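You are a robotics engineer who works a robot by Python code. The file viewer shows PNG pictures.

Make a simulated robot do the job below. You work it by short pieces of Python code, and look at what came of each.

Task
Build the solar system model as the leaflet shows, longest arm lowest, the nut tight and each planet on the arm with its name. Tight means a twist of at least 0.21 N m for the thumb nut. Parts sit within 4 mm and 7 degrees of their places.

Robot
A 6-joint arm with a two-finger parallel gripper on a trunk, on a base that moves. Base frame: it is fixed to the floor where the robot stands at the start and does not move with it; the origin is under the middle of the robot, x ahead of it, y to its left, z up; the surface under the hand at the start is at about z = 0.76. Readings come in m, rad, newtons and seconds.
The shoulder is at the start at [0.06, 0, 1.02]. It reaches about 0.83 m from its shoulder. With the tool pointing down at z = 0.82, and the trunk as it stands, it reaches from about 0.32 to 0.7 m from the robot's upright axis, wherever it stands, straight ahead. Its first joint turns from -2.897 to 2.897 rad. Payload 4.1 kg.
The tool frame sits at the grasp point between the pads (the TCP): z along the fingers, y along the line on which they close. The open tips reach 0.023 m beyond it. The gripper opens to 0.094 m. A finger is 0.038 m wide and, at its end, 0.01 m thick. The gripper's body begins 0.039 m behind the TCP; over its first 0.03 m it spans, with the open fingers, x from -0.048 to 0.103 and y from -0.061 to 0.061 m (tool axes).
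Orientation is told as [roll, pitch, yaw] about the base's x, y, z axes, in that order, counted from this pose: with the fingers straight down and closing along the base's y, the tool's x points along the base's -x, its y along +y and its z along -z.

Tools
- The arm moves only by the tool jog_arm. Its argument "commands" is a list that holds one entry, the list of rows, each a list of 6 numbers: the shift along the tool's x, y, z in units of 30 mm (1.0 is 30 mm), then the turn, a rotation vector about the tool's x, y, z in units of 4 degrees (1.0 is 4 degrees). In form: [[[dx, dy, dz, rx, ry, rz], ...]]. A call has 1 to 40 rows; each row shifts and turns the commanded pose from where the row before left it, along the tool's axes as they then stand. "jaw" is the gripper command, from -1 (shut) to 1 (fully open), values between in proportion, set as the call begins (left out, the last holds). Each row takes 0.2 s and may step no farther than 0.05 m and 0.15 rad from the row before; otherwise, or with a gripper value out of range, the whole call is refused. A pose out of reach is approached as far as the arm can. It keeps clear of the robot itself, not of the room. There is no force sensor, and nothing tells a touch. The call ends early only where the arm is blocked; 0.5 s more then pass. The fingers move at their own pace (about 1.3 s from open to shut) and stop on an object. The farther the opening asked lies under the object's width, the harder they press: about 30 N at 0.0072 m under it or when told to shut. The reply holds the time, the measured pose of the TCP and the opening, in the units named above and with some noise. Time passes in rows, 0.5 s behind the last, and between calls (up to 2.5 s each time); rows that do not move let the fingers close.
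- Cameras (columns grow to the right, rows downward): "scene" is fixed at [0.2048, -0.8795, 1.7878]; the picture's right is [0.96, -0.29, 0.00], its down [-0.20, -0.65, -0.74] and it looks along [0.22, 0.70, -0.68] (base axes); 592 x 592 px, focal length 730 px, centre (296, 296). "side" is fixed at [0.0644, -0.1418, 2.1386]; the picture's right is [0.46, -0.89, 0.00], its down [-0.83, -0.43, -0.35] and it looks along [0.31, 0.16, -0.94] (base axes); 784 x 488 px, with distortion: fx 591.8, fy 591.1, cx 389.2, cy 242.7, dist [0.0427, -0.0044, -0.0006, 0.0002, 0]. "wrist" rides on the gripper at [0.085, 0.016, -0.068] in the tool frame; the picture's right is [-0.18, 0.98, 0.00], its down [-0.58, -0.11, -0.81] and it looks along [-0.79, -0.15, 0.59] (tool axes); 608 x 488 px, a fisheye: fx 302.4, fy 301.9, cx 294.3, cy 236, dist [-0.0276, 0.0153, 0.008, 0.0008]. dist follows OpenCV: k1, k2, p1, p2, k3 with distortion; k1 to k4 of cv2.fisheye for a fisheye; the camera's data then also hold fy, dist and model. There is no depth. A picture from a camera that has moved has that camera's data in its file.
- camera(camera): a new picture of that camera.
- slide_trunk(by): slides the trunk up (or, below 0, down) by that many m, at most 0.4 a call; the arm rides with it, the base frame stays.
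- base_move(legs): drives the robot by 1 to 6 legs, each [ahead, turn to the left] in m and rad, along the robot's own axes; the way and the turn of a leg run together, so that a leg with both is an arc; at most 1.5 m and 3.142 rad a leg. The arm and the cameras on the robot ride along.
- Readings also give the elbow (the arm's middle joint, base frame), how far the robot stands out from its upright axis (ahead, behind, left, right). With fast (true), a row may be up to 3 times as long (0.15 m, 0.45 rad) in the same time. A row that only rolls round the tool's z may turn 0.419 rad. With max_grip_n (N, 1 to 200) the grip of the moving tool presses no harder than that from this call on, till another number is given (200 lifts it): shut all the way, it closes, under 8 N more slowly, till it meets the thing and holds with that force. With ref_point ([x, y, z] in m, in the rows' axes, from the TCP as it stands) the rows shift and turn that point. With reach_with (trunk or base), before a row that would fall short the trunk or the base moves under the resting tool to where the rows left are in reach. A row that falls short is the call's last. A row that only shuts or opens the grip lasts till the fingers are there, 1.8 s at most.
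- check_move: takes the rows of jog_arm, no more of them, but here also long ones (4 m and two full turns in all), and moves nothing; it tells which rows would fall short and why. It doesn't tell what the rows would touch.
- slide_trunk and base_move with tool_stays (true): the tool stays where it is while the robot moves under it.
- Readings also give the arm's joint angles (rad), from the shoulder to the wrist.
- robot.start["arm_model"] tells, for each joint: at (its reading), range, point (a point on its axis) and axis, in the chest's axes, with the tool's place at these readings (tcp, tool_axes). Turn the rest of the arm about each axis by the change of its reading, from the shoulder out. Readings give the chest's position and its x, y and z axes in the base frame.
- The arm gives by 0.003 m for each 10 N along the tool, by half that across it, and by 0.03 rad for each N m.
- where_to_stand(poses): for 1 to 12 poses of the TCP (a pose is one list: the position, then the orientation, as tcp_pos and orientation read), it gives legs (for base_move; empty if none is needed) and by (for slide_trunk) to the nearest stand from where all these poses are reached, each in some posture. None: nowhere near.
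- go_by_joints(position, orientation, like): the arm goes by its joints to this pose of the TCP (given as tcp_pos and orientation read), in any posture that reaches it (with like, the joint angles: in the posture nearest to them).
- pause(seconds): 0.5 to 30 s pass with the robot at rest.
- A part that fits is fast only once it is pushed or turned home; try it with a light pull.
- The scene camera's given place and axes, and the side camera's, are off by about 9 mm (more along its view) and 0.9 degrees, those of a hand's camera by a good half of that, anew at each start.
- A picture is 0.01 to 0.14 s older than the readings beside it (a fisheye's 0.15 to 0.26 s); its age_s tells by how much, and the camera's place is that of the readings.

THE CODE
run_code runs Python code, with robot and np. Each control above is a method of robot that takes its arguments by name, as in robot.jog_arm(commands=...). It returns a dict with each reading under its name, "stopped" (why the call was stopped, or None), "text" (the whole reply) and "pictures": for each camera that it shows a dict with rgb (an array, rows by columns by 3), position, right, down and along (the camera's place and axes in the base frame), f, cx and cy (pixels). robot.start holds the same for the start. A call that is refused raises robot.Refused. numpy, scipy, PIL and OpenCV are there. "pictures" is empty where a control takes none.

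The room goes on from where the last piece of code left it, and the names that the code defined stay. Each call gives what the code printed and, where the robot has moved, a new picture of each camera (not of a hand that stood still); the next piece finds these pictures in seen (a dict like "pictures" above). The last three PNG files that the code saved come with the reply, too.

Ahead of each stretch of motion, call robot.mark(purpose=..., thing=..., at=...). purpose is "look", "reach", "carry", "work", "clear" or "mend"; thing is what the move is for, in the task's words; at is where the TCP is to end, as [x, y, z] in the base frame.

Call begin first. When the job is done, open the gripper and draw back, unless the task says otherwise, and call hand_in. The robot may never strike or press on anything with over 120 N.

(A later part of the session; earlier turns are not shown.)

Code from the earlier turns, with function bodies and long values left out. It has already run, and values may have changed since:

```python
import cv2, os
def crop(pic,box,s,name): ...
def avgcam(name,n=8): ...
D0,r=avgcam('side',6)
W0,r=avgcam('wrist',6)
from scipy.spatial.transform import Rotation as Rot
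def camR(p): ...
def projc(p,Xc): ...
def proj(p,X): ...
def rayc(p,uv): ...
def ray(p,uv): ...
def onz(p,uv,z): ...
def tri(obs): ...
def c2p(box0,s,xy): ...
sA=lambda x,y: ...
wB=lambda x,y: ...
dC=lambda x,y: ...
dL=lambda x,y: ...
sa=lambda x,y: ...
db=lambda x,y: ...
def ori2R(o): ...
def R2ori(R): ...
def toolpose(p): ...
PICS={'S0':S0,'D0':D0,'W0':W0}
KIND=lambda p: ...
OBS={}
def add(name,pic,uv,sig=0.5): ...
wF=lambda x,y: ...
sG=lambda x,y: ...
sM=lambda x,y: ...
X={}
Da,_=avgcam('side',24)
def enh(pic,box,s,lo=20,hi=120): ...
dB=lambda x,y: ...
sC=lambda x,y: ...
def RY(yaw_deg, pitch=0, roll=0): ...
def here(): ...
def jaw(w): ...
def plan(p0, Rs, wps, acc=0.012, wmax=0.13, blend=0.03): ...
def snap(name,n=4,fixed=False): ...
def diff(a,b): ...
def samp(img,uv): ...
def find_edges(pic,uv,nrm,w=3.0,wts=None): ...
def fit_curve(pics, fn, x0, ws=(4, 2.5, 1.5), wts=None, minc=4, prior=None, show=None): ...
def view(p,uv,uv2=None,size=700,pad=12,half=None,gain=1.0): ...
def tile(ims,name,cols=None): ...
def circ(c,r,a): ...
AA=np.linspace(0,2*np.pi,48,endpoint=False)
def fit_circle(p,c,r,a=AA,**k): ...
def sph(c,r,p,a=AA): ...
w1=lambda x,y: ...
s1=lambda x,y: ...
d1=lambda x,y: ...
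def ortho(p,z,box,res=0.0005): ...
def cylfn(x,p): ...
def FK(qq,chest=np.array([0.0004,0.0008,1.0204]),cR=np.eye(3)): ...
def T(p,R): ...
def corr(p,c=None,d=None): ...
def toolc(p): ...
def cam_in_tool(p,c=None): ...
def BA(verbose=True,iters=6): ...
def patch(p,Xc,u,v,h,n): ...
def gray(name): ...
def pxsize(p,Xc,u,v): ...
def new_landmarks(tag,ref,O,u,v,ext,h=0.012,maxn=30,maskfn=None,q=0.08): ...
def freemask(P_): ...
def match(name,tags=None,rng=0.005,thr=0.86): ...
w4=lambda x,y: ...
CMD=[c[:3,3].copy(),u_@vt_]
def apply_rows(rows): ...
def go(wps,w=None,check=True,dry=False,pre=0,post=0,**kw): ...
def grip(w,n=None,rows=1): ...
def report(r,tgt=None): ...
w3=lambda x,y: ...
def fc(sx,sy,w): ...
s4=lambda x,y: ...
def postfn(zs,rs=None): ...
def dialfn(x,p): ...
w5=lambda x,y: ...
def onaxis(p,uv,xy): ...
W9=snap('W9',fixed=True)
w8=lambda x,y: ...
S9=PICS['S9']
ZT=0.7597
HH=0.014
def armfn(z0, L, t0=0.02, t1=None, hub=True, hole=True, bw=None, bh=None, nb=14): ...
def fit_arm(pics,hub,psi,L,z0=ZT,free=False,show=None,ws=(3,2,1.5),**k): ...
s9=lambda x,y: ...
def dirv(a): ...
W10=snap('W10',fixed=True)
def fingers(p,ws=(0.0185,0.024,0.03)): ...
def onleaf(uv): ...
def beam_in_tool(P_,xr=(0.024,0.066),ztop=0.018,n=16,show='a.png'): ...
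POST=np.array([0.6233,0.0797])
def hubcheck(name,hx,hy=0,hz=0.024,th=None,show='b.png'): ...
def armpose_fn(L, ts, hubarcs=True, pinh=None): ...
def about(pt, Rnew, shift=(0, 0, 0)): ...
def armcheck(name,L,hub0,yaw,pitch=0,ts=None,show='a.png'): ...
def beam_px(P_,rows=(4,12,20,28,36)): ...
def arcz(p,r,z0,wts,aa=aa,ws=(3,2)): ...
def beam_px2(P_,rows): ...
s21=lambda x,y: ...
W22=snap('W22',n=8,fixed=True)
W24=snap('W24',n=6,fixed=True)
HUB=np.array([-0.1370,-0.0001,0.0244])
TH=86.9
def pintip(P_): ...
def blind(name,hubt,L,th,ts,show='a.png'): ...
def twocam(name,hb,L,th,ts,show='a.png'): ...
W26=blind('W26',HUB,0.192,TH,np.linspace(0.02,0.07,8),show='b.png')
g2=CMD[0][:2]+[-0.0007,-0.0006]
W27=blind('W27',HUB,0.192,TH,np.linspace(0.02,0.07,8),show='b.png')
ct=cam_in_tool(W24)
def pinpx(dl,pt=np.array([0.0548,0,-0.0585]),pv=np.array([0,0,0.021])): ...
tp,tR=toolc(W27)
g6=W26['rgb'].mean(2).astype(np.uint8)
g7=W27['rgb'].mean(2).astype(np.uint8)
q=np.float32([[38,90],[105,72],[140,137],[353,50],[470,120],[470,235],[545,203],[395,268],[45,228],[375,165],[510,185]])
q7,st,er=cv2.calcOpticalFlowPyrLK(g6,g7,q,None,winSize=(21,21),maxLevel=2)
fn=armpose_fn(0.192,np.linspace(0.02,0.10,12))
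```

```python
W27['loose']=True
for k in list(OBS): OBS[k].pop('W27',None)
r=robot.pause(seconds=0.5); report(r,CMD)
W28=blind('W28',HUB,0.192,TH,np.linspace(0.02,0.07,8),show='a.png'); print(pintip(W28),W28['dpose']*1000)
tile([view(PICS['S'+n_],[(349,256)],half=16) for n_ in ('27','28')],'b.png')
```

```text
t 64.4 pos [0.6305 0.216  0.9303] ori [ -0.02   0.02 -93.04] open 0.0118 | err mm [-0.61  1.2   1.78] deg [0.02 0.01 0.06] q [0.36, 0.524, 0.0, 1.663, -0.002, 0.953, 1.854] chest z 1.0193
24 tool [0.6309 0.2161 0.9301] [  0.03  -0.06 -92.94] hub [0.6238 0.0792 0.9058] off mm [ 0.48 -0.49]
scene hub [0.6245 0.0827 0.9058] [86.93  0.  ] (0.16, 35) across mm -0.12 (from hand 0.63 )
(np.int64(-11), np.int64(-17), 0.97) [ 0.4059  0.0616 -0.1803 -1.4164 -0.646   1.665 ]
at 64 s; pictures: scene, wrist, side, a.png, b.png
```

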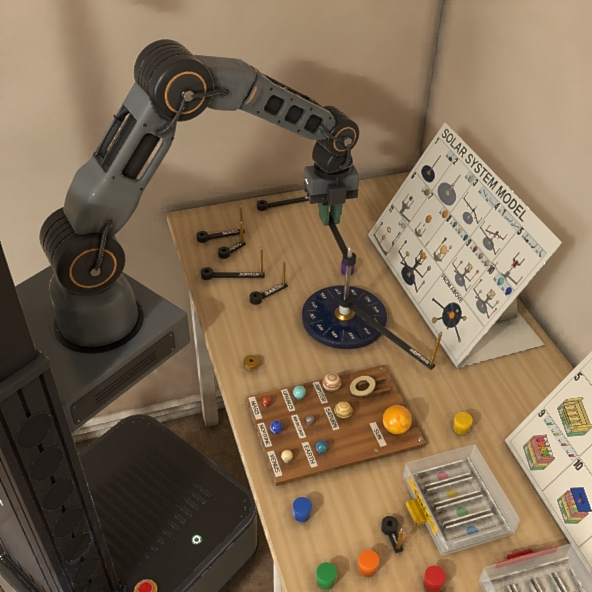

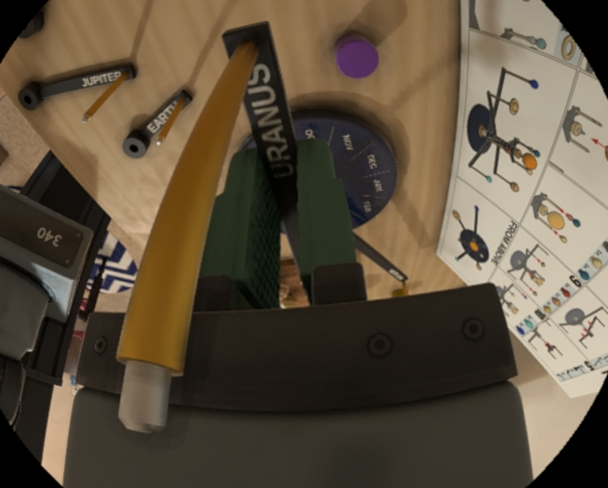

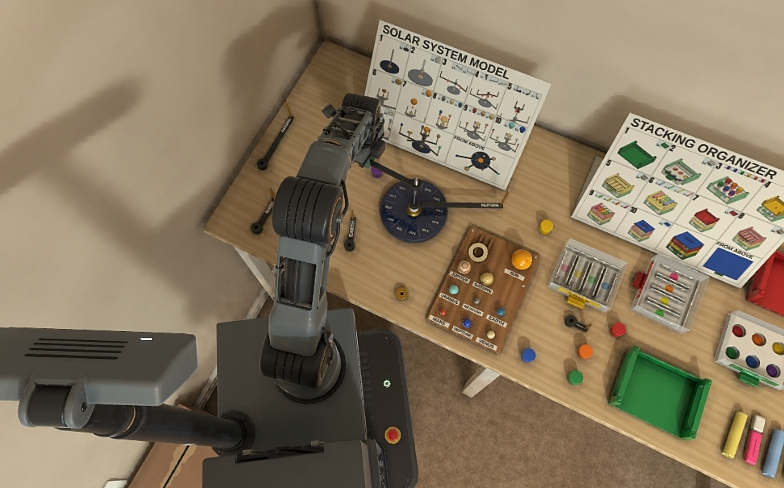

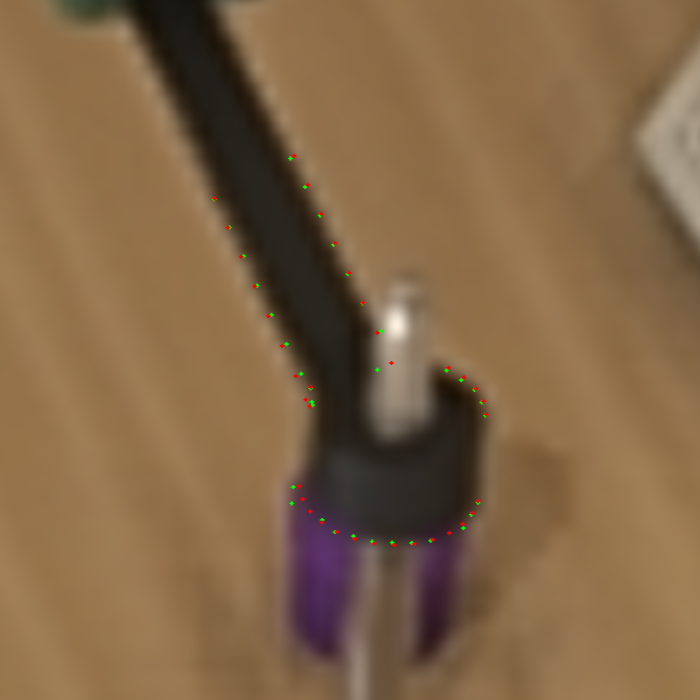

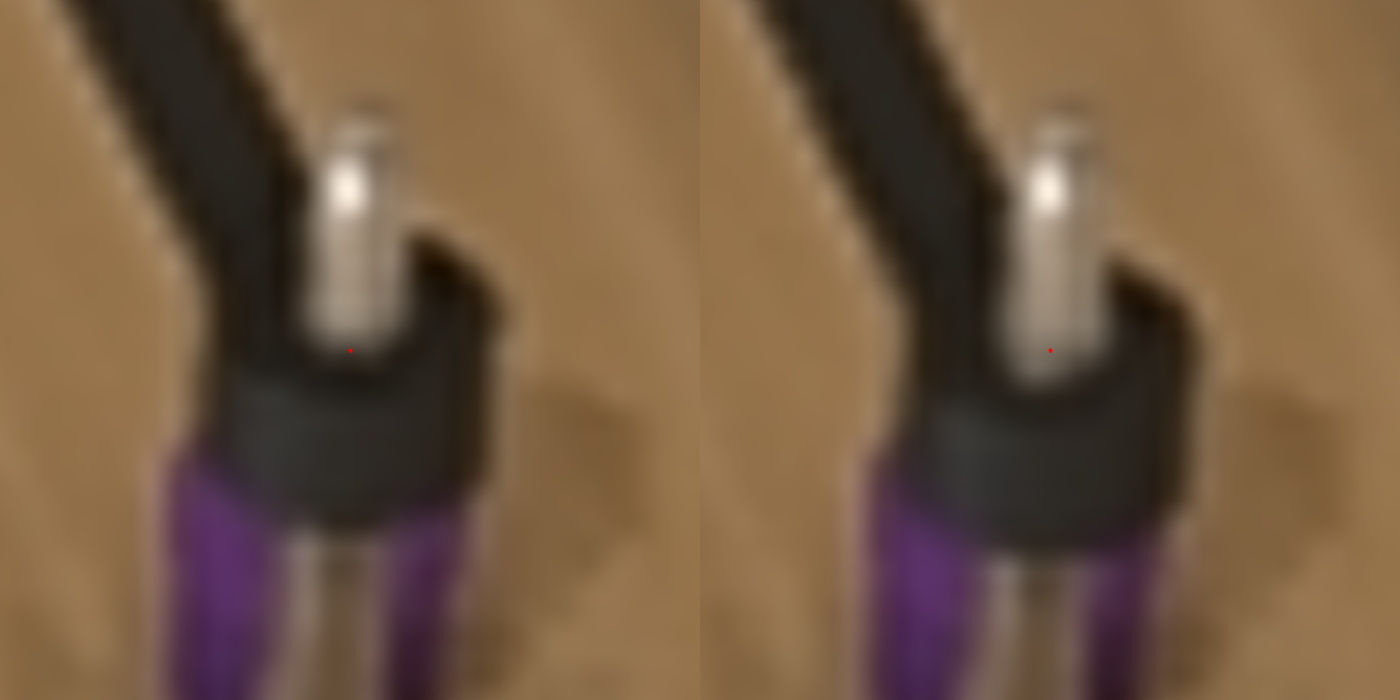

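```python
p1,R1=about(np.array([*POST,0.909-0.0016]),RY(TH-180,1.2),shift=(-0.0003,0,-0.002))
r=go([(p1,R1,0.003,0.001),(p1+[0,0,-0.016],None,0.005)],post=1)
t_=pintip(avgcam('wrist',2)[0]); print(t_)
if abs(t_[1]+17)<5:
    r=go([(CMD[0]+[0,0,-0.035],None,0.009)],post=2,acc=0.006)
W29=snap('W29',fixed=True); print(pintip(W29)); crop(PICS['S29'],(290,160,420,350),6,'b.png')
```

```text
t 65.7 pos [0.6306 0.2151 0.9135] ori [  0.41   0.87 -92.81] open 0.0118 | err mm [-0.19  0.78  0.17] deg [-0.35 -0.4   0.28] q [0.365, 0.543, 0.0, 1.686, 0.016, 0.904, 1.834] chest z 1.0193
(np.int64(-12), np.int64(-17), 0.97)
t 67.4 pos [0.6311 0.2162 0.8826] ori [  0.28   0.84 -93.  ] open 0.0118 | err mm [0.27 1.92 4.25] deg [-0.37 -0.26  0.09] q [0.365, 0.604, 0.0, 1.7, 0.016, 0.831, 1.836] chest z 1.0193
(np.int64(-11), np.int64(-17), 0.97)
at 67 s; pictures: scene, wrist, side, b.png
```

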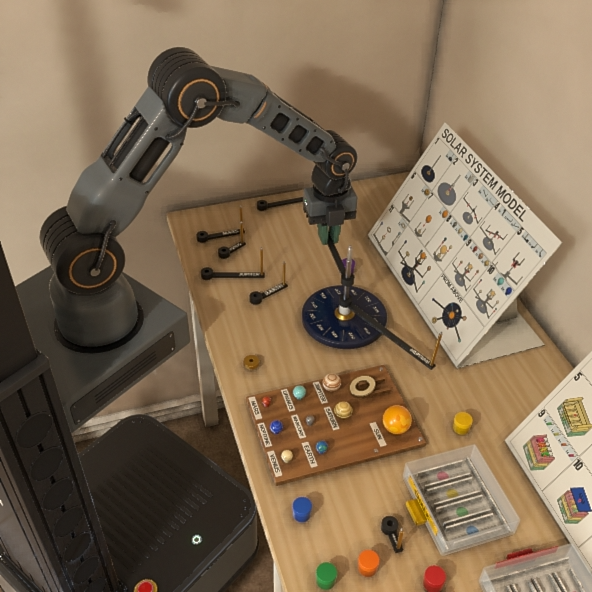

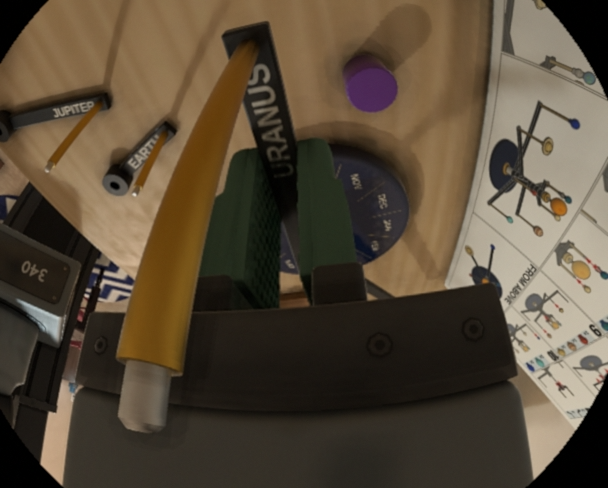

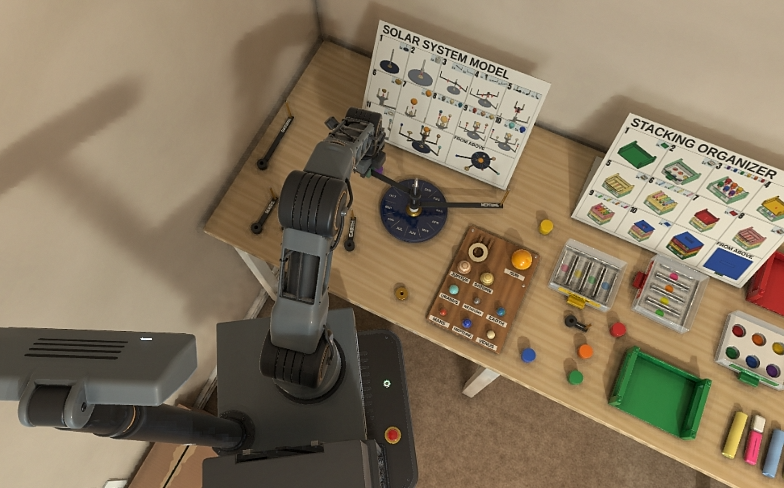

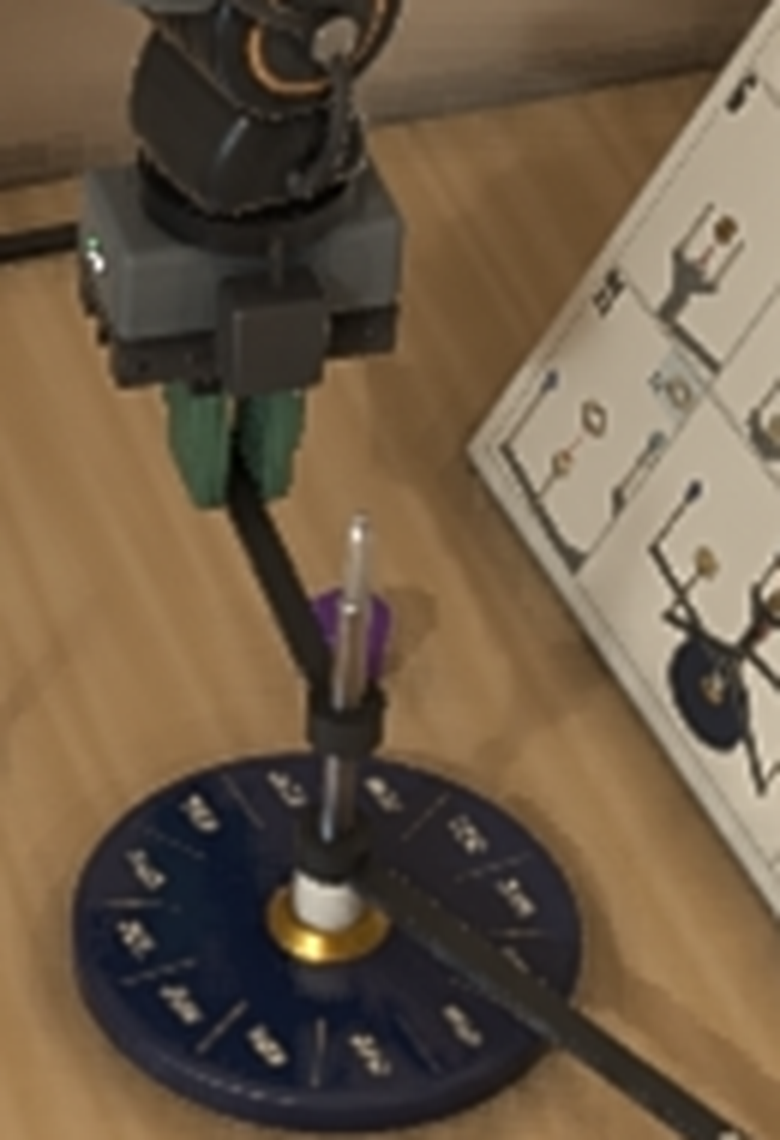

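```python
print(match('W29',tags=('L','D'))); BA(0,3); tp,tR=toolc(W29); print(tp,np.degrees(R2ori(tR)))
r=go([((CMD[0][0]-0.0002,CMD[0][1]-0.0003,0.8375),None,0.009)],post=3,acc=0.006)
W30=snap('W30',fixed=True); print(pintip(W30)); print(match('W30',tags=('L','D'))); BA(0,3); tp,tR=toolc(W30); print(tp,np.degrees(R2ori(tR)))
tile([view(PICS['S30'],[(346,298)],half=22,gain=1.8),view(PICS['S29'],[(346,298)],half=22,gain=1.8)],'b.png')
```

```text
20
[0.6309 0.2159 0.8819] [  0.2051   0.8248 -92.982 ]
t 69.5 pos [0.631  0.2155 0.8396] ori [  0.33   0.65 -92.96] open 0.0118 | err mm [0.38 1.47 2.05] deg [-0.57 -0.3   0.13] q [0.363, 0.686, 0.0, 1.705, 0.012, 0.742, 1.84] chest z 1.0193
(np.int64(-12), np.int64(-18), 0.97)
13
[0.6308 0.2156 0.8397] [  0.3526   0.6389 -92.9558]
at 70 s; pictures: scene, wrist, side, b.png
```

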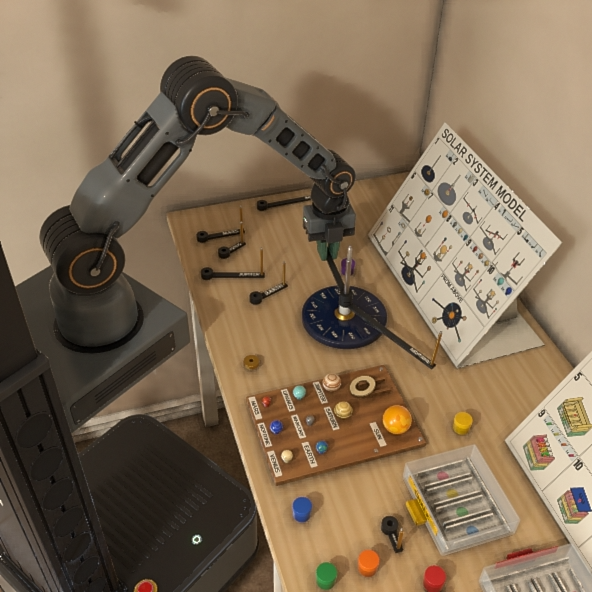

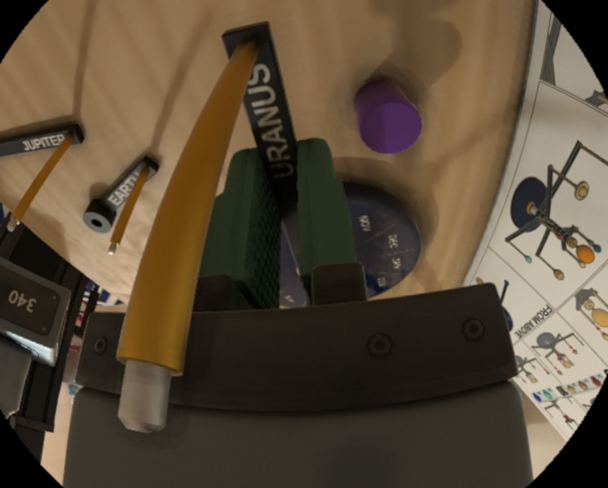

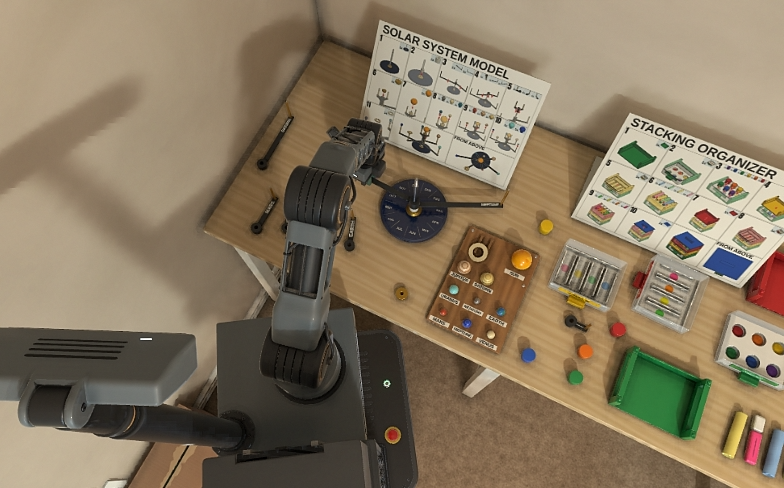

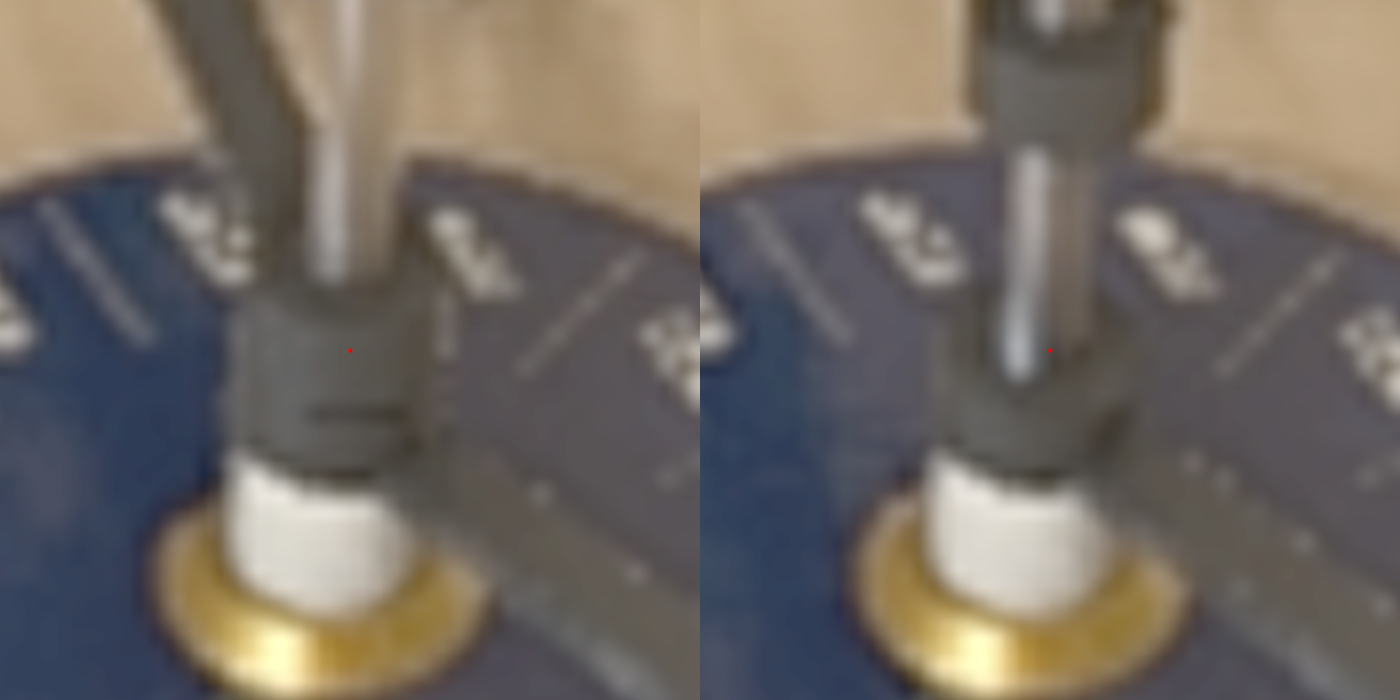

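```python
ct=cam_in_tool(W0)
for uv in ((89,312),(496,283),(75,386),(518,378),(76,392),(514,384),(64,487),(532,487)):
    d=ray(ct,uv); print(uv,ct['position']+d*(0.026-ct['position'][0])/d[0])
# wall: the room's corner seen by several cameras
def line_corner(p,uvs):
    p=corr(p); return [(p['position'][:2],ray(p,uv)[:2]) for uv in uvs]
Ls=line_corner(W22,[(472,268),(500,330)][:1])+line_corner(W9,[(415,245),(425,285)])+line_corner(S9,[(443,3),(421,168)])+line_corner(D0,[(315,3),(322,36)])
A_=np.zeros((2,2)); b_=np.zeros(2)
for o,d in Ls:
    d=d/np.linalg.norm(d); M=np.eye(2)-np.outer(d,d); A_+=M; b_+=M@o
cw=np.linalg.solve(A_,b_); print('room corner',cw,[round(float(np.cross(d/np.linalg.norm(d),cw-o)),4) for o,d in Ls])
tile([view(W22,[(472,268)],half=50,gain=1.6),view(W10,[(470,100)],half=70,gain=1.6),view(Da,[(215,235)],half=40,gain=1.3),view(S9,[(172,215)],half=30,gain=1.3)],'a.png')
print([onz(corr(W10),w4(*xy),0.76) for xy in ((1325,20),(1388,20),(1280,400),(1345,400),(1190,750),(1252,750))])
```

```text
(89, 312) [ 0.026  -0.0464 -0.0398]
(496, 283) [ 0.026   0.0472 -0.04  ]
(75, 386) [ 0.026  -0.0453 -0.0594]
(518, 378) [ 0.026   0.0465 -0.0592]
(76, 392) [ 0.026  -0.0445 -0.0608]
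(514, 384) [ 0.026   0.0454 -0.06  ]
(64, 487) [ 0.026  -0.0444 -0.084 ]
(532, 487) [ 0.026  0.046 -0.079]
room corner [1.0011 0.5559] [-0.0014, 0.0012, 0.0012, -0.0032, 0.0048, -0.0032, 0.0009]
[array([0.4971, 0.5315, 0.76  ]), array([0.4961, 0.5394, 0.76  ]), array([0.5469, 0.5332, 0.76  ]), array([0.5467, 0.5434, 0.76  ]), array([0.6172, 0.5334, 0.76  ]), array([0.6189, 0.5462, 0.76  ])]
at 70 s; pictures: a.png
```

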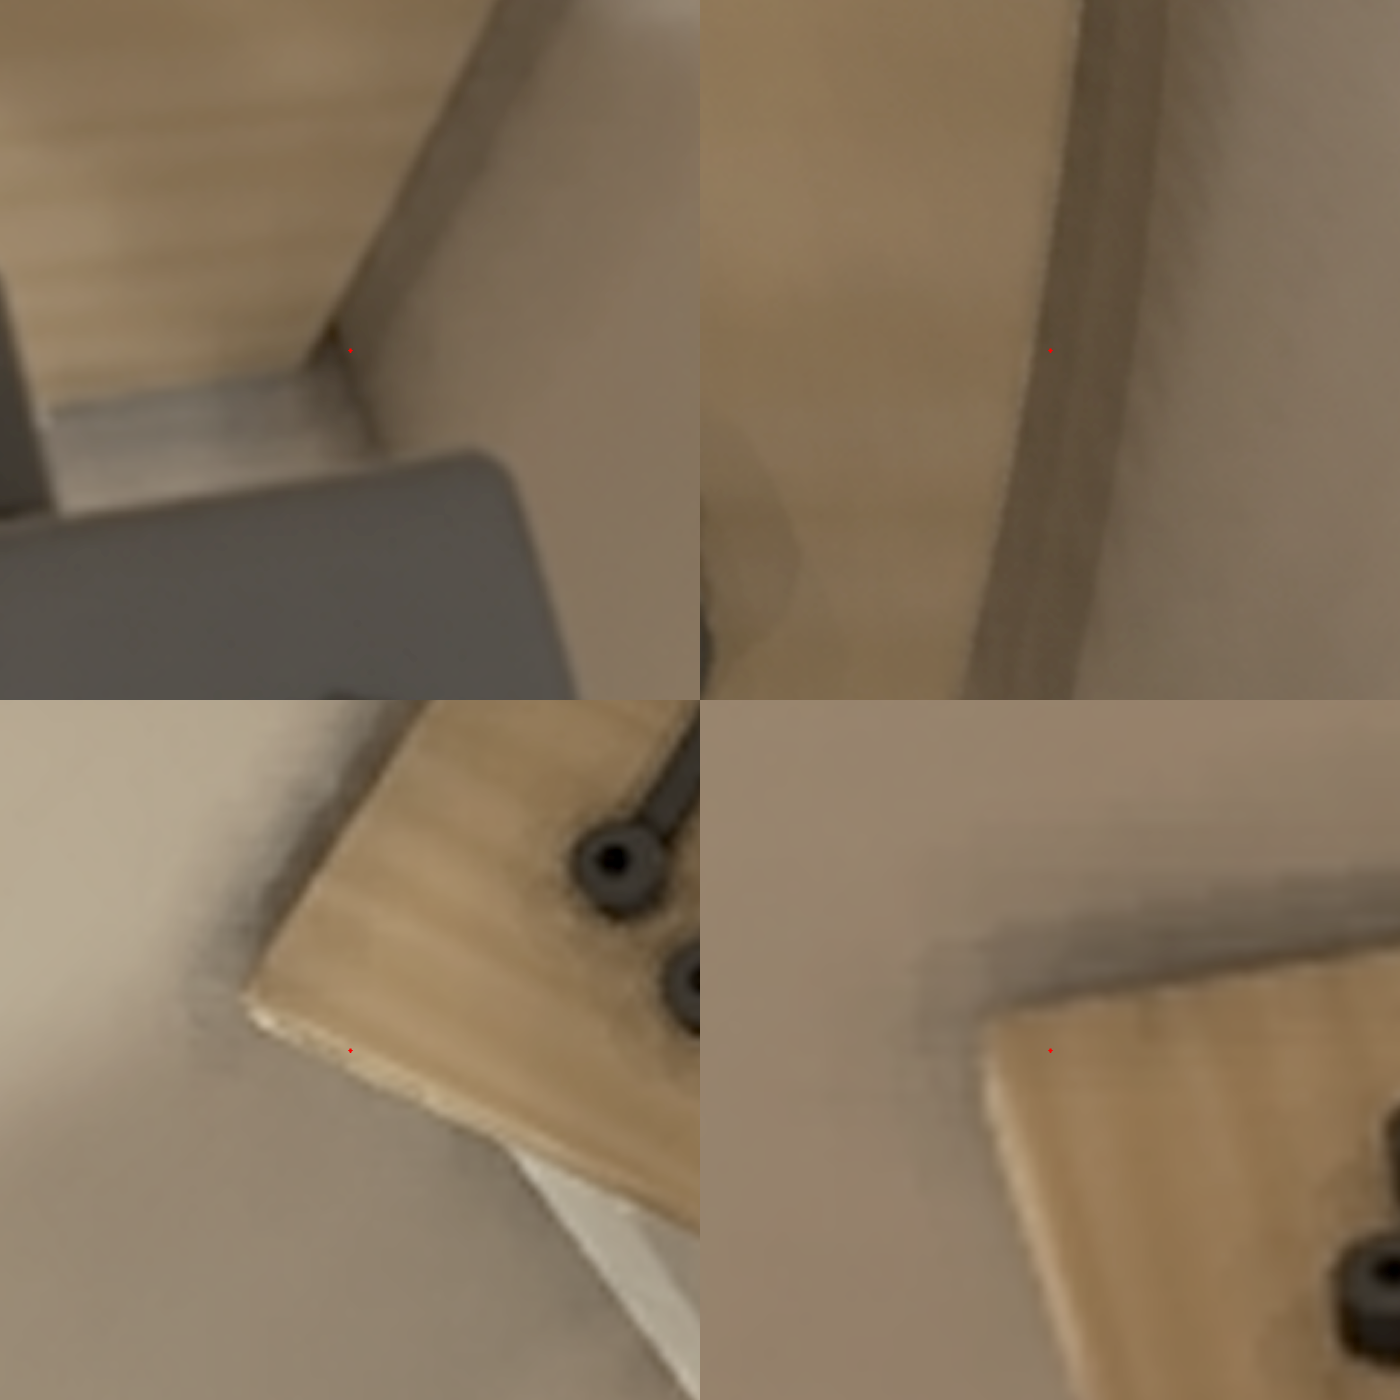

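```python
robot.mark(purpose='clear',thing='Uranus arm',at=[0.63,0.216,0.94])
r=go([((0.6306,0.215,0.94),RY(-93),0.03)],w=0.04,pre=3)
SAT=dict(hub=np.array([0.5620,0.4869]),psi=0.85,L=0.1563)
g=SAT['hub']+0.045*dirv(0.85)+[0,-0.0095]; print(g)
robot.mark(purpose='reach',thing='Saturn arm',at=[*g,0.785])
r=go([((0.625,0.27,0.96),RY(-70),0.04,0.03),((0.61,0.42,0.93),RY(-2,4),0.04,0.03),((*g,0.875),RY(0.85,5),0.03,0.02),((*g,0.812),None,0.02)],post=2)
W31=snap('W31',n=5,fixed=True); crop(W31,(100,0,500,330),3.5,'a.png'); crop(PICS['S31'],(200,70,460,380),4,'b.png')
```

```text
t 72.3 pos [0.6301 0.2156 0.9427] ori [  0.1   -0.12 -93.11] open 0.0400 | err mm [-0.48  0.55  2.75] deg [-0.12 -0.09 -0.11] q [0.358, 0.503, 0.0, 1.658, -0.003, 0.981, 1.857] chest z 1.0193
[0.607  0.4781]
t 77.0 pos [0.6063 0.4784 0.8136] ori [-0.4   4.83  0.73] open 0.0400 | err mm [-0.71  0.37  1.59] deg [-0.39 -0.17 -0.09] q [-0.093, 1.063, 0.0, 1.077, 0.052, 1.072, 0.642] chest z 1.0193
at 77 s; pictures: scene, wrist, side, a.png, b.png
```

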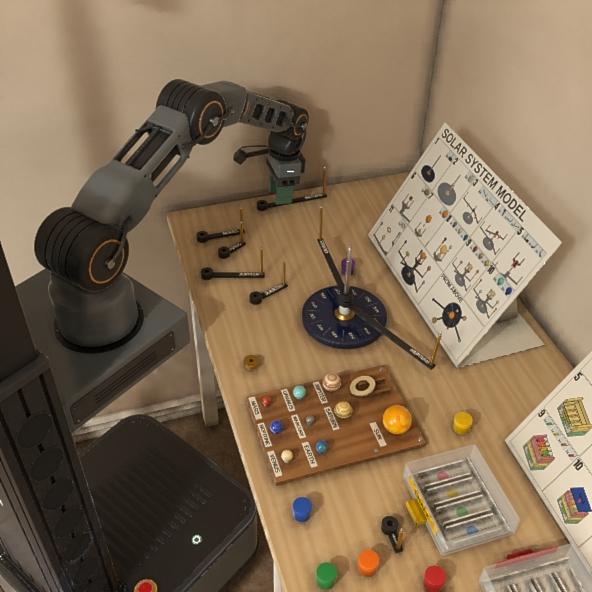

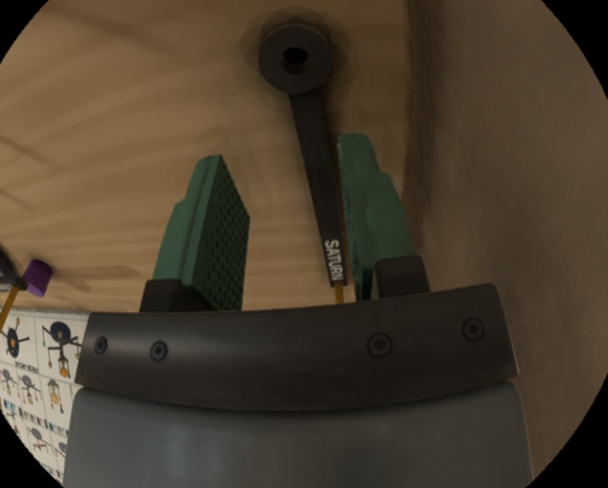

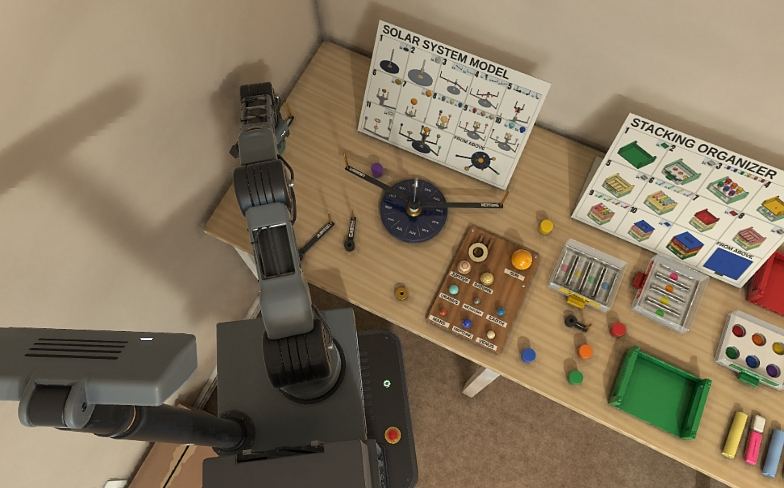

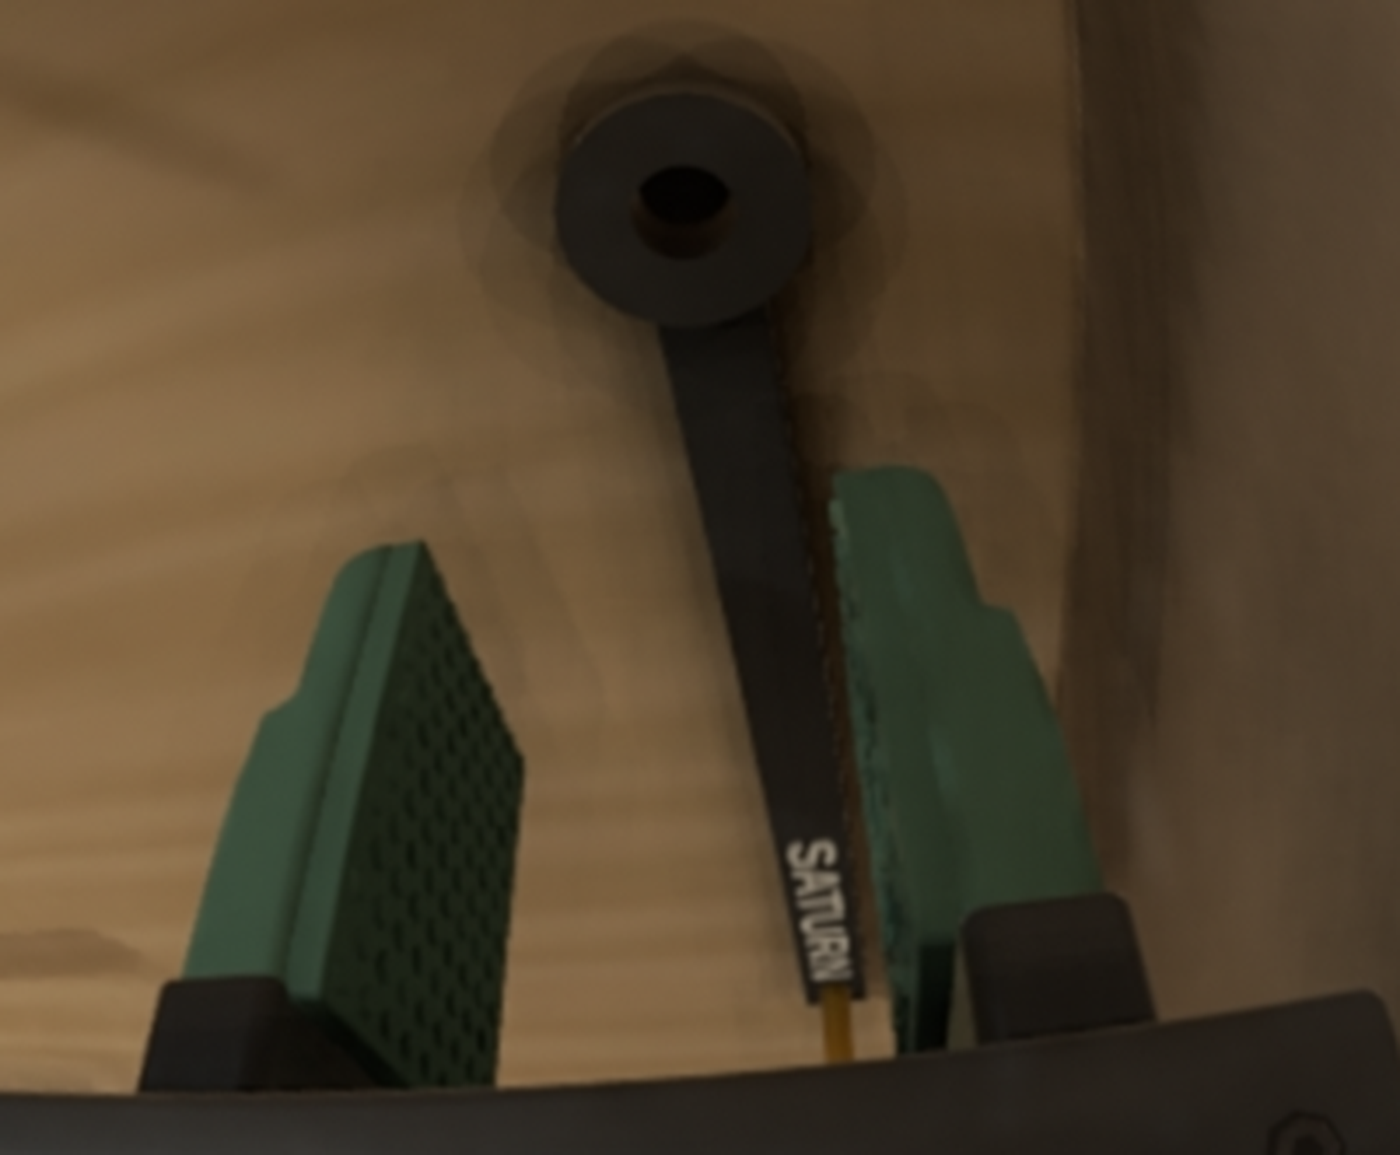

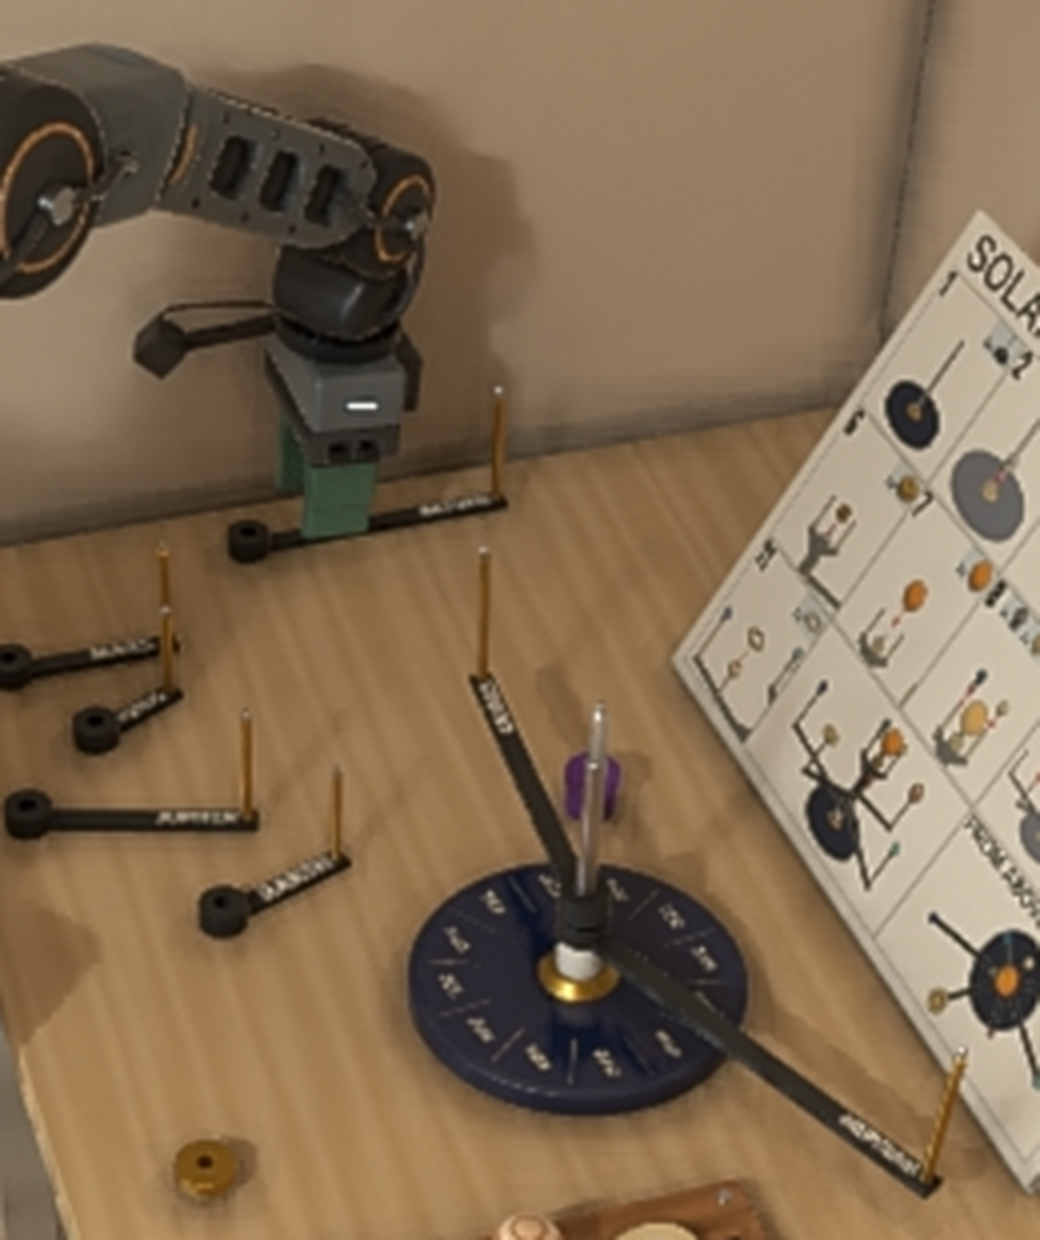

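```python
print(match('W31',tags=('L',)))
c_,rr,q_=fit_circle(W31,(0.562,0.4869,0.7737),0.0051,minc=1); add('sathub','W31',proj(corr(W31),c_),0.3); BA(0,3); tp,tR=toolc(W31); print(c_,rr,q_,tp,tR.T@(X['sathub']-tp))
r=go([((CMD[0][0]+0.0005,CMD[0][1],0.7843),None,0.012)],post=1)
z_=here()[0][2]
if z_<0.7872:
    r=grip(0.0,rows=2)
W32=snap('W32',n=8,fixed=True); crop(W32,(100,0,500,330),3.5,'a.png')
```

```text
8
[0.5632 0.4877 0.7737] 0.005214910264215984 (0.08, 44) [0.6059 0.478  0.8134] [0.0394 0.0101 0.0437]
t 78.3 pos [0.607  0.4771 0.786 ] ori [-0.48  4.9   0.64] open 0.0400 | err mm [-0.52 -0.97  1.73] deg [-0.48 -0.11 -0.17] q [-0.091, 1.117, 0.0, 1.061, 0.052, 1.033, 0.637] chest z 1.0193
t 79.5 pos [0.607  0.4771 0.786 ] ori [-0.49  4.88  0.62] open 0.0118 | err mm [-0.5  -0.99  1.66] deg [-0.49 -0.13 -0.19] q [-0.091, 1.119, 0.0, 1.061, 0.052, 1.033, 0.637] chest z 1.0193
at 80 s; pictures: scene, wrist, side, a.png
```

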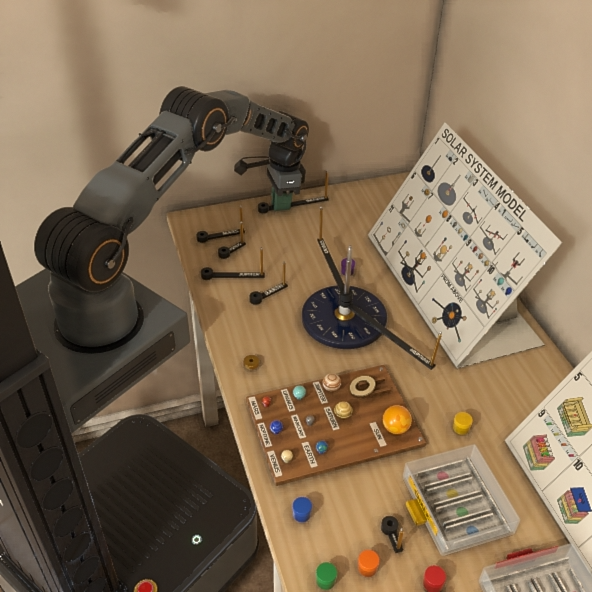

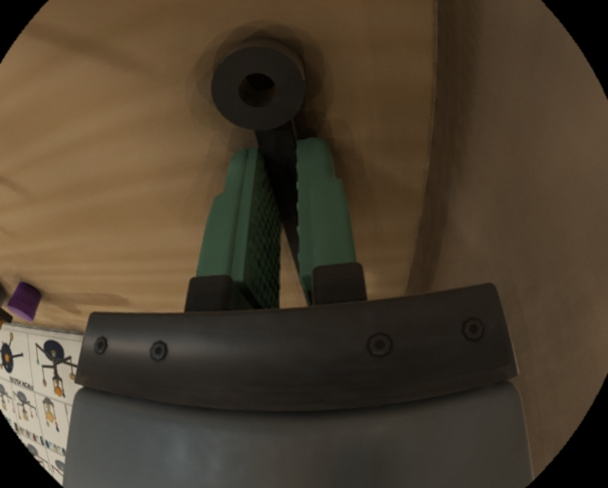

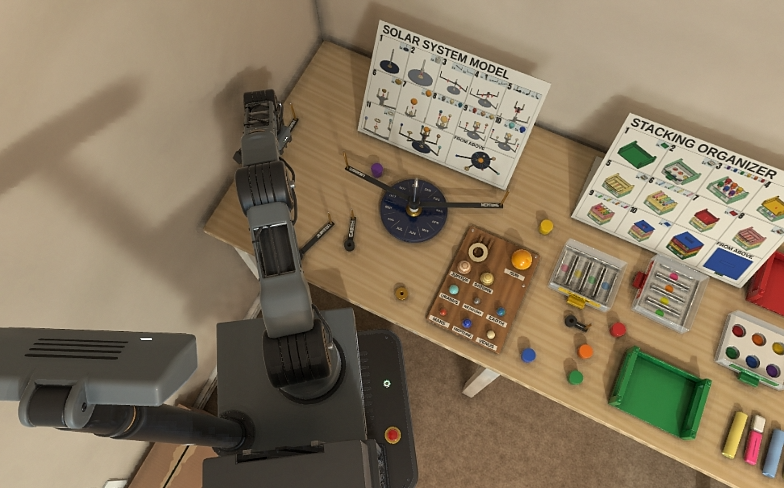

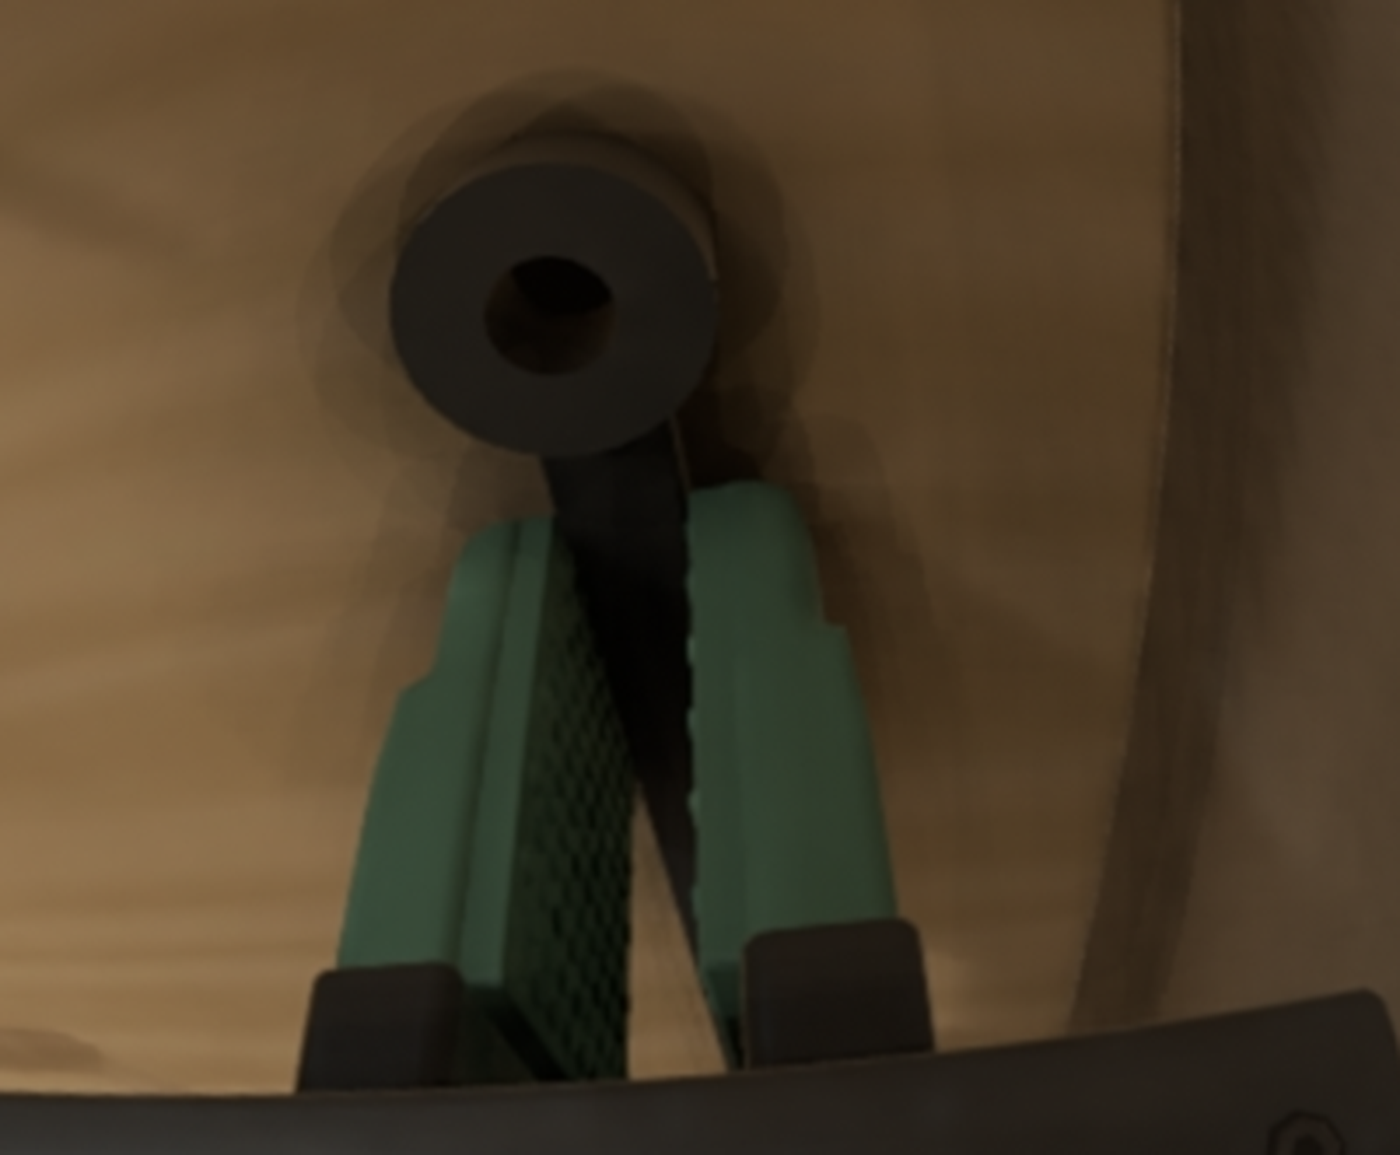

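```python
def hubtop_fn(Rm,arcs=AA):
    def fn(x,p):
        P1,(N1,T1)=circ((0,0,0),0.013,arcs); P2,(N2,T2)=circ((0,0,0),0.0051,AA[::2])
        return np.array(x[:3])+np.vstack([P1,P2])@Rm.T,(np.vstack([N1,N2])@Rm.T,np.vstack([T1,T2])@Rm.T)
    return fn
def hub_in_tool(P_,uv,show='a.png'):
    # arm still on the table: top face at known height
    tp,tR=toolc(P_); c=onz(corr(P_),uv,ZT+HH)
    x,q=fit_curve(P_,hubtop_fn(np.eye(3)),c,minc=1.2,prior=[1,1,0.0003],show=show)
    return tR.T@(x-tp),tR.T@np.array([0,0,1.]),x,q
print(match('W32',tags=('L',))); BA(0,3)
HT,UP,x,q_=hub_in_tool(W32,w4(549,315)); print(HT,UP,x,q_)
TH=-20.2; tp,tR=toolc(W32); print(np.degrees(R2ori(tR)))
Rp=RY(TH,4.9,-0.4); print('up in world',Rp@UP)
o=Rp@HT; g=POST-o[:2]; zof=lambda zb:zb+HH-o[2]; print(g,zof(0.953))
robot.mark(purpose='carry',thing='Saturn arm',at=[*g,zof(0.83)])
Rc=RY(TH,5.1,-0.1)
r=go([((0.607,0.474,0.84),None,0.025,0.02),((0.625,0.38,0.98),RY(-3,5),0.04,0.05),((*g,0.995),Rc,0.04,0.01),((*g,zof(0.953)-0.001),None,0.012)],post=3)
W33=snap('W33',n=6,fixed=True); crop(W33,(170,0,370,170),6,'b.png')
```

```text
8
[ 0.0428 -0.      0.0153] [ 0.0858 -0.0066 -0.9963] [0.5633 0.4765 0.7741] (0.17, 71)
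[-0.3772  4.9246  0.7611]
up in world [-0.0003  0.0005  1.    ]
[0.6646 0.0647] 0.9786130032093789
t 84.0 pos [0.6645 0.0641 0.9795] ori [ -0.36   4.8  -20.09] open 0.0118 | err mm [-0.12 -0.54  1.91] deg [-0.35 -0.19  0.14] q [0.675, 0.571, 0.0, 1.429, 0.016, 1.223, 0.257] chest z 1.0193
at 84 s; pictures: scene, wrist, side, a.png, b.png
```

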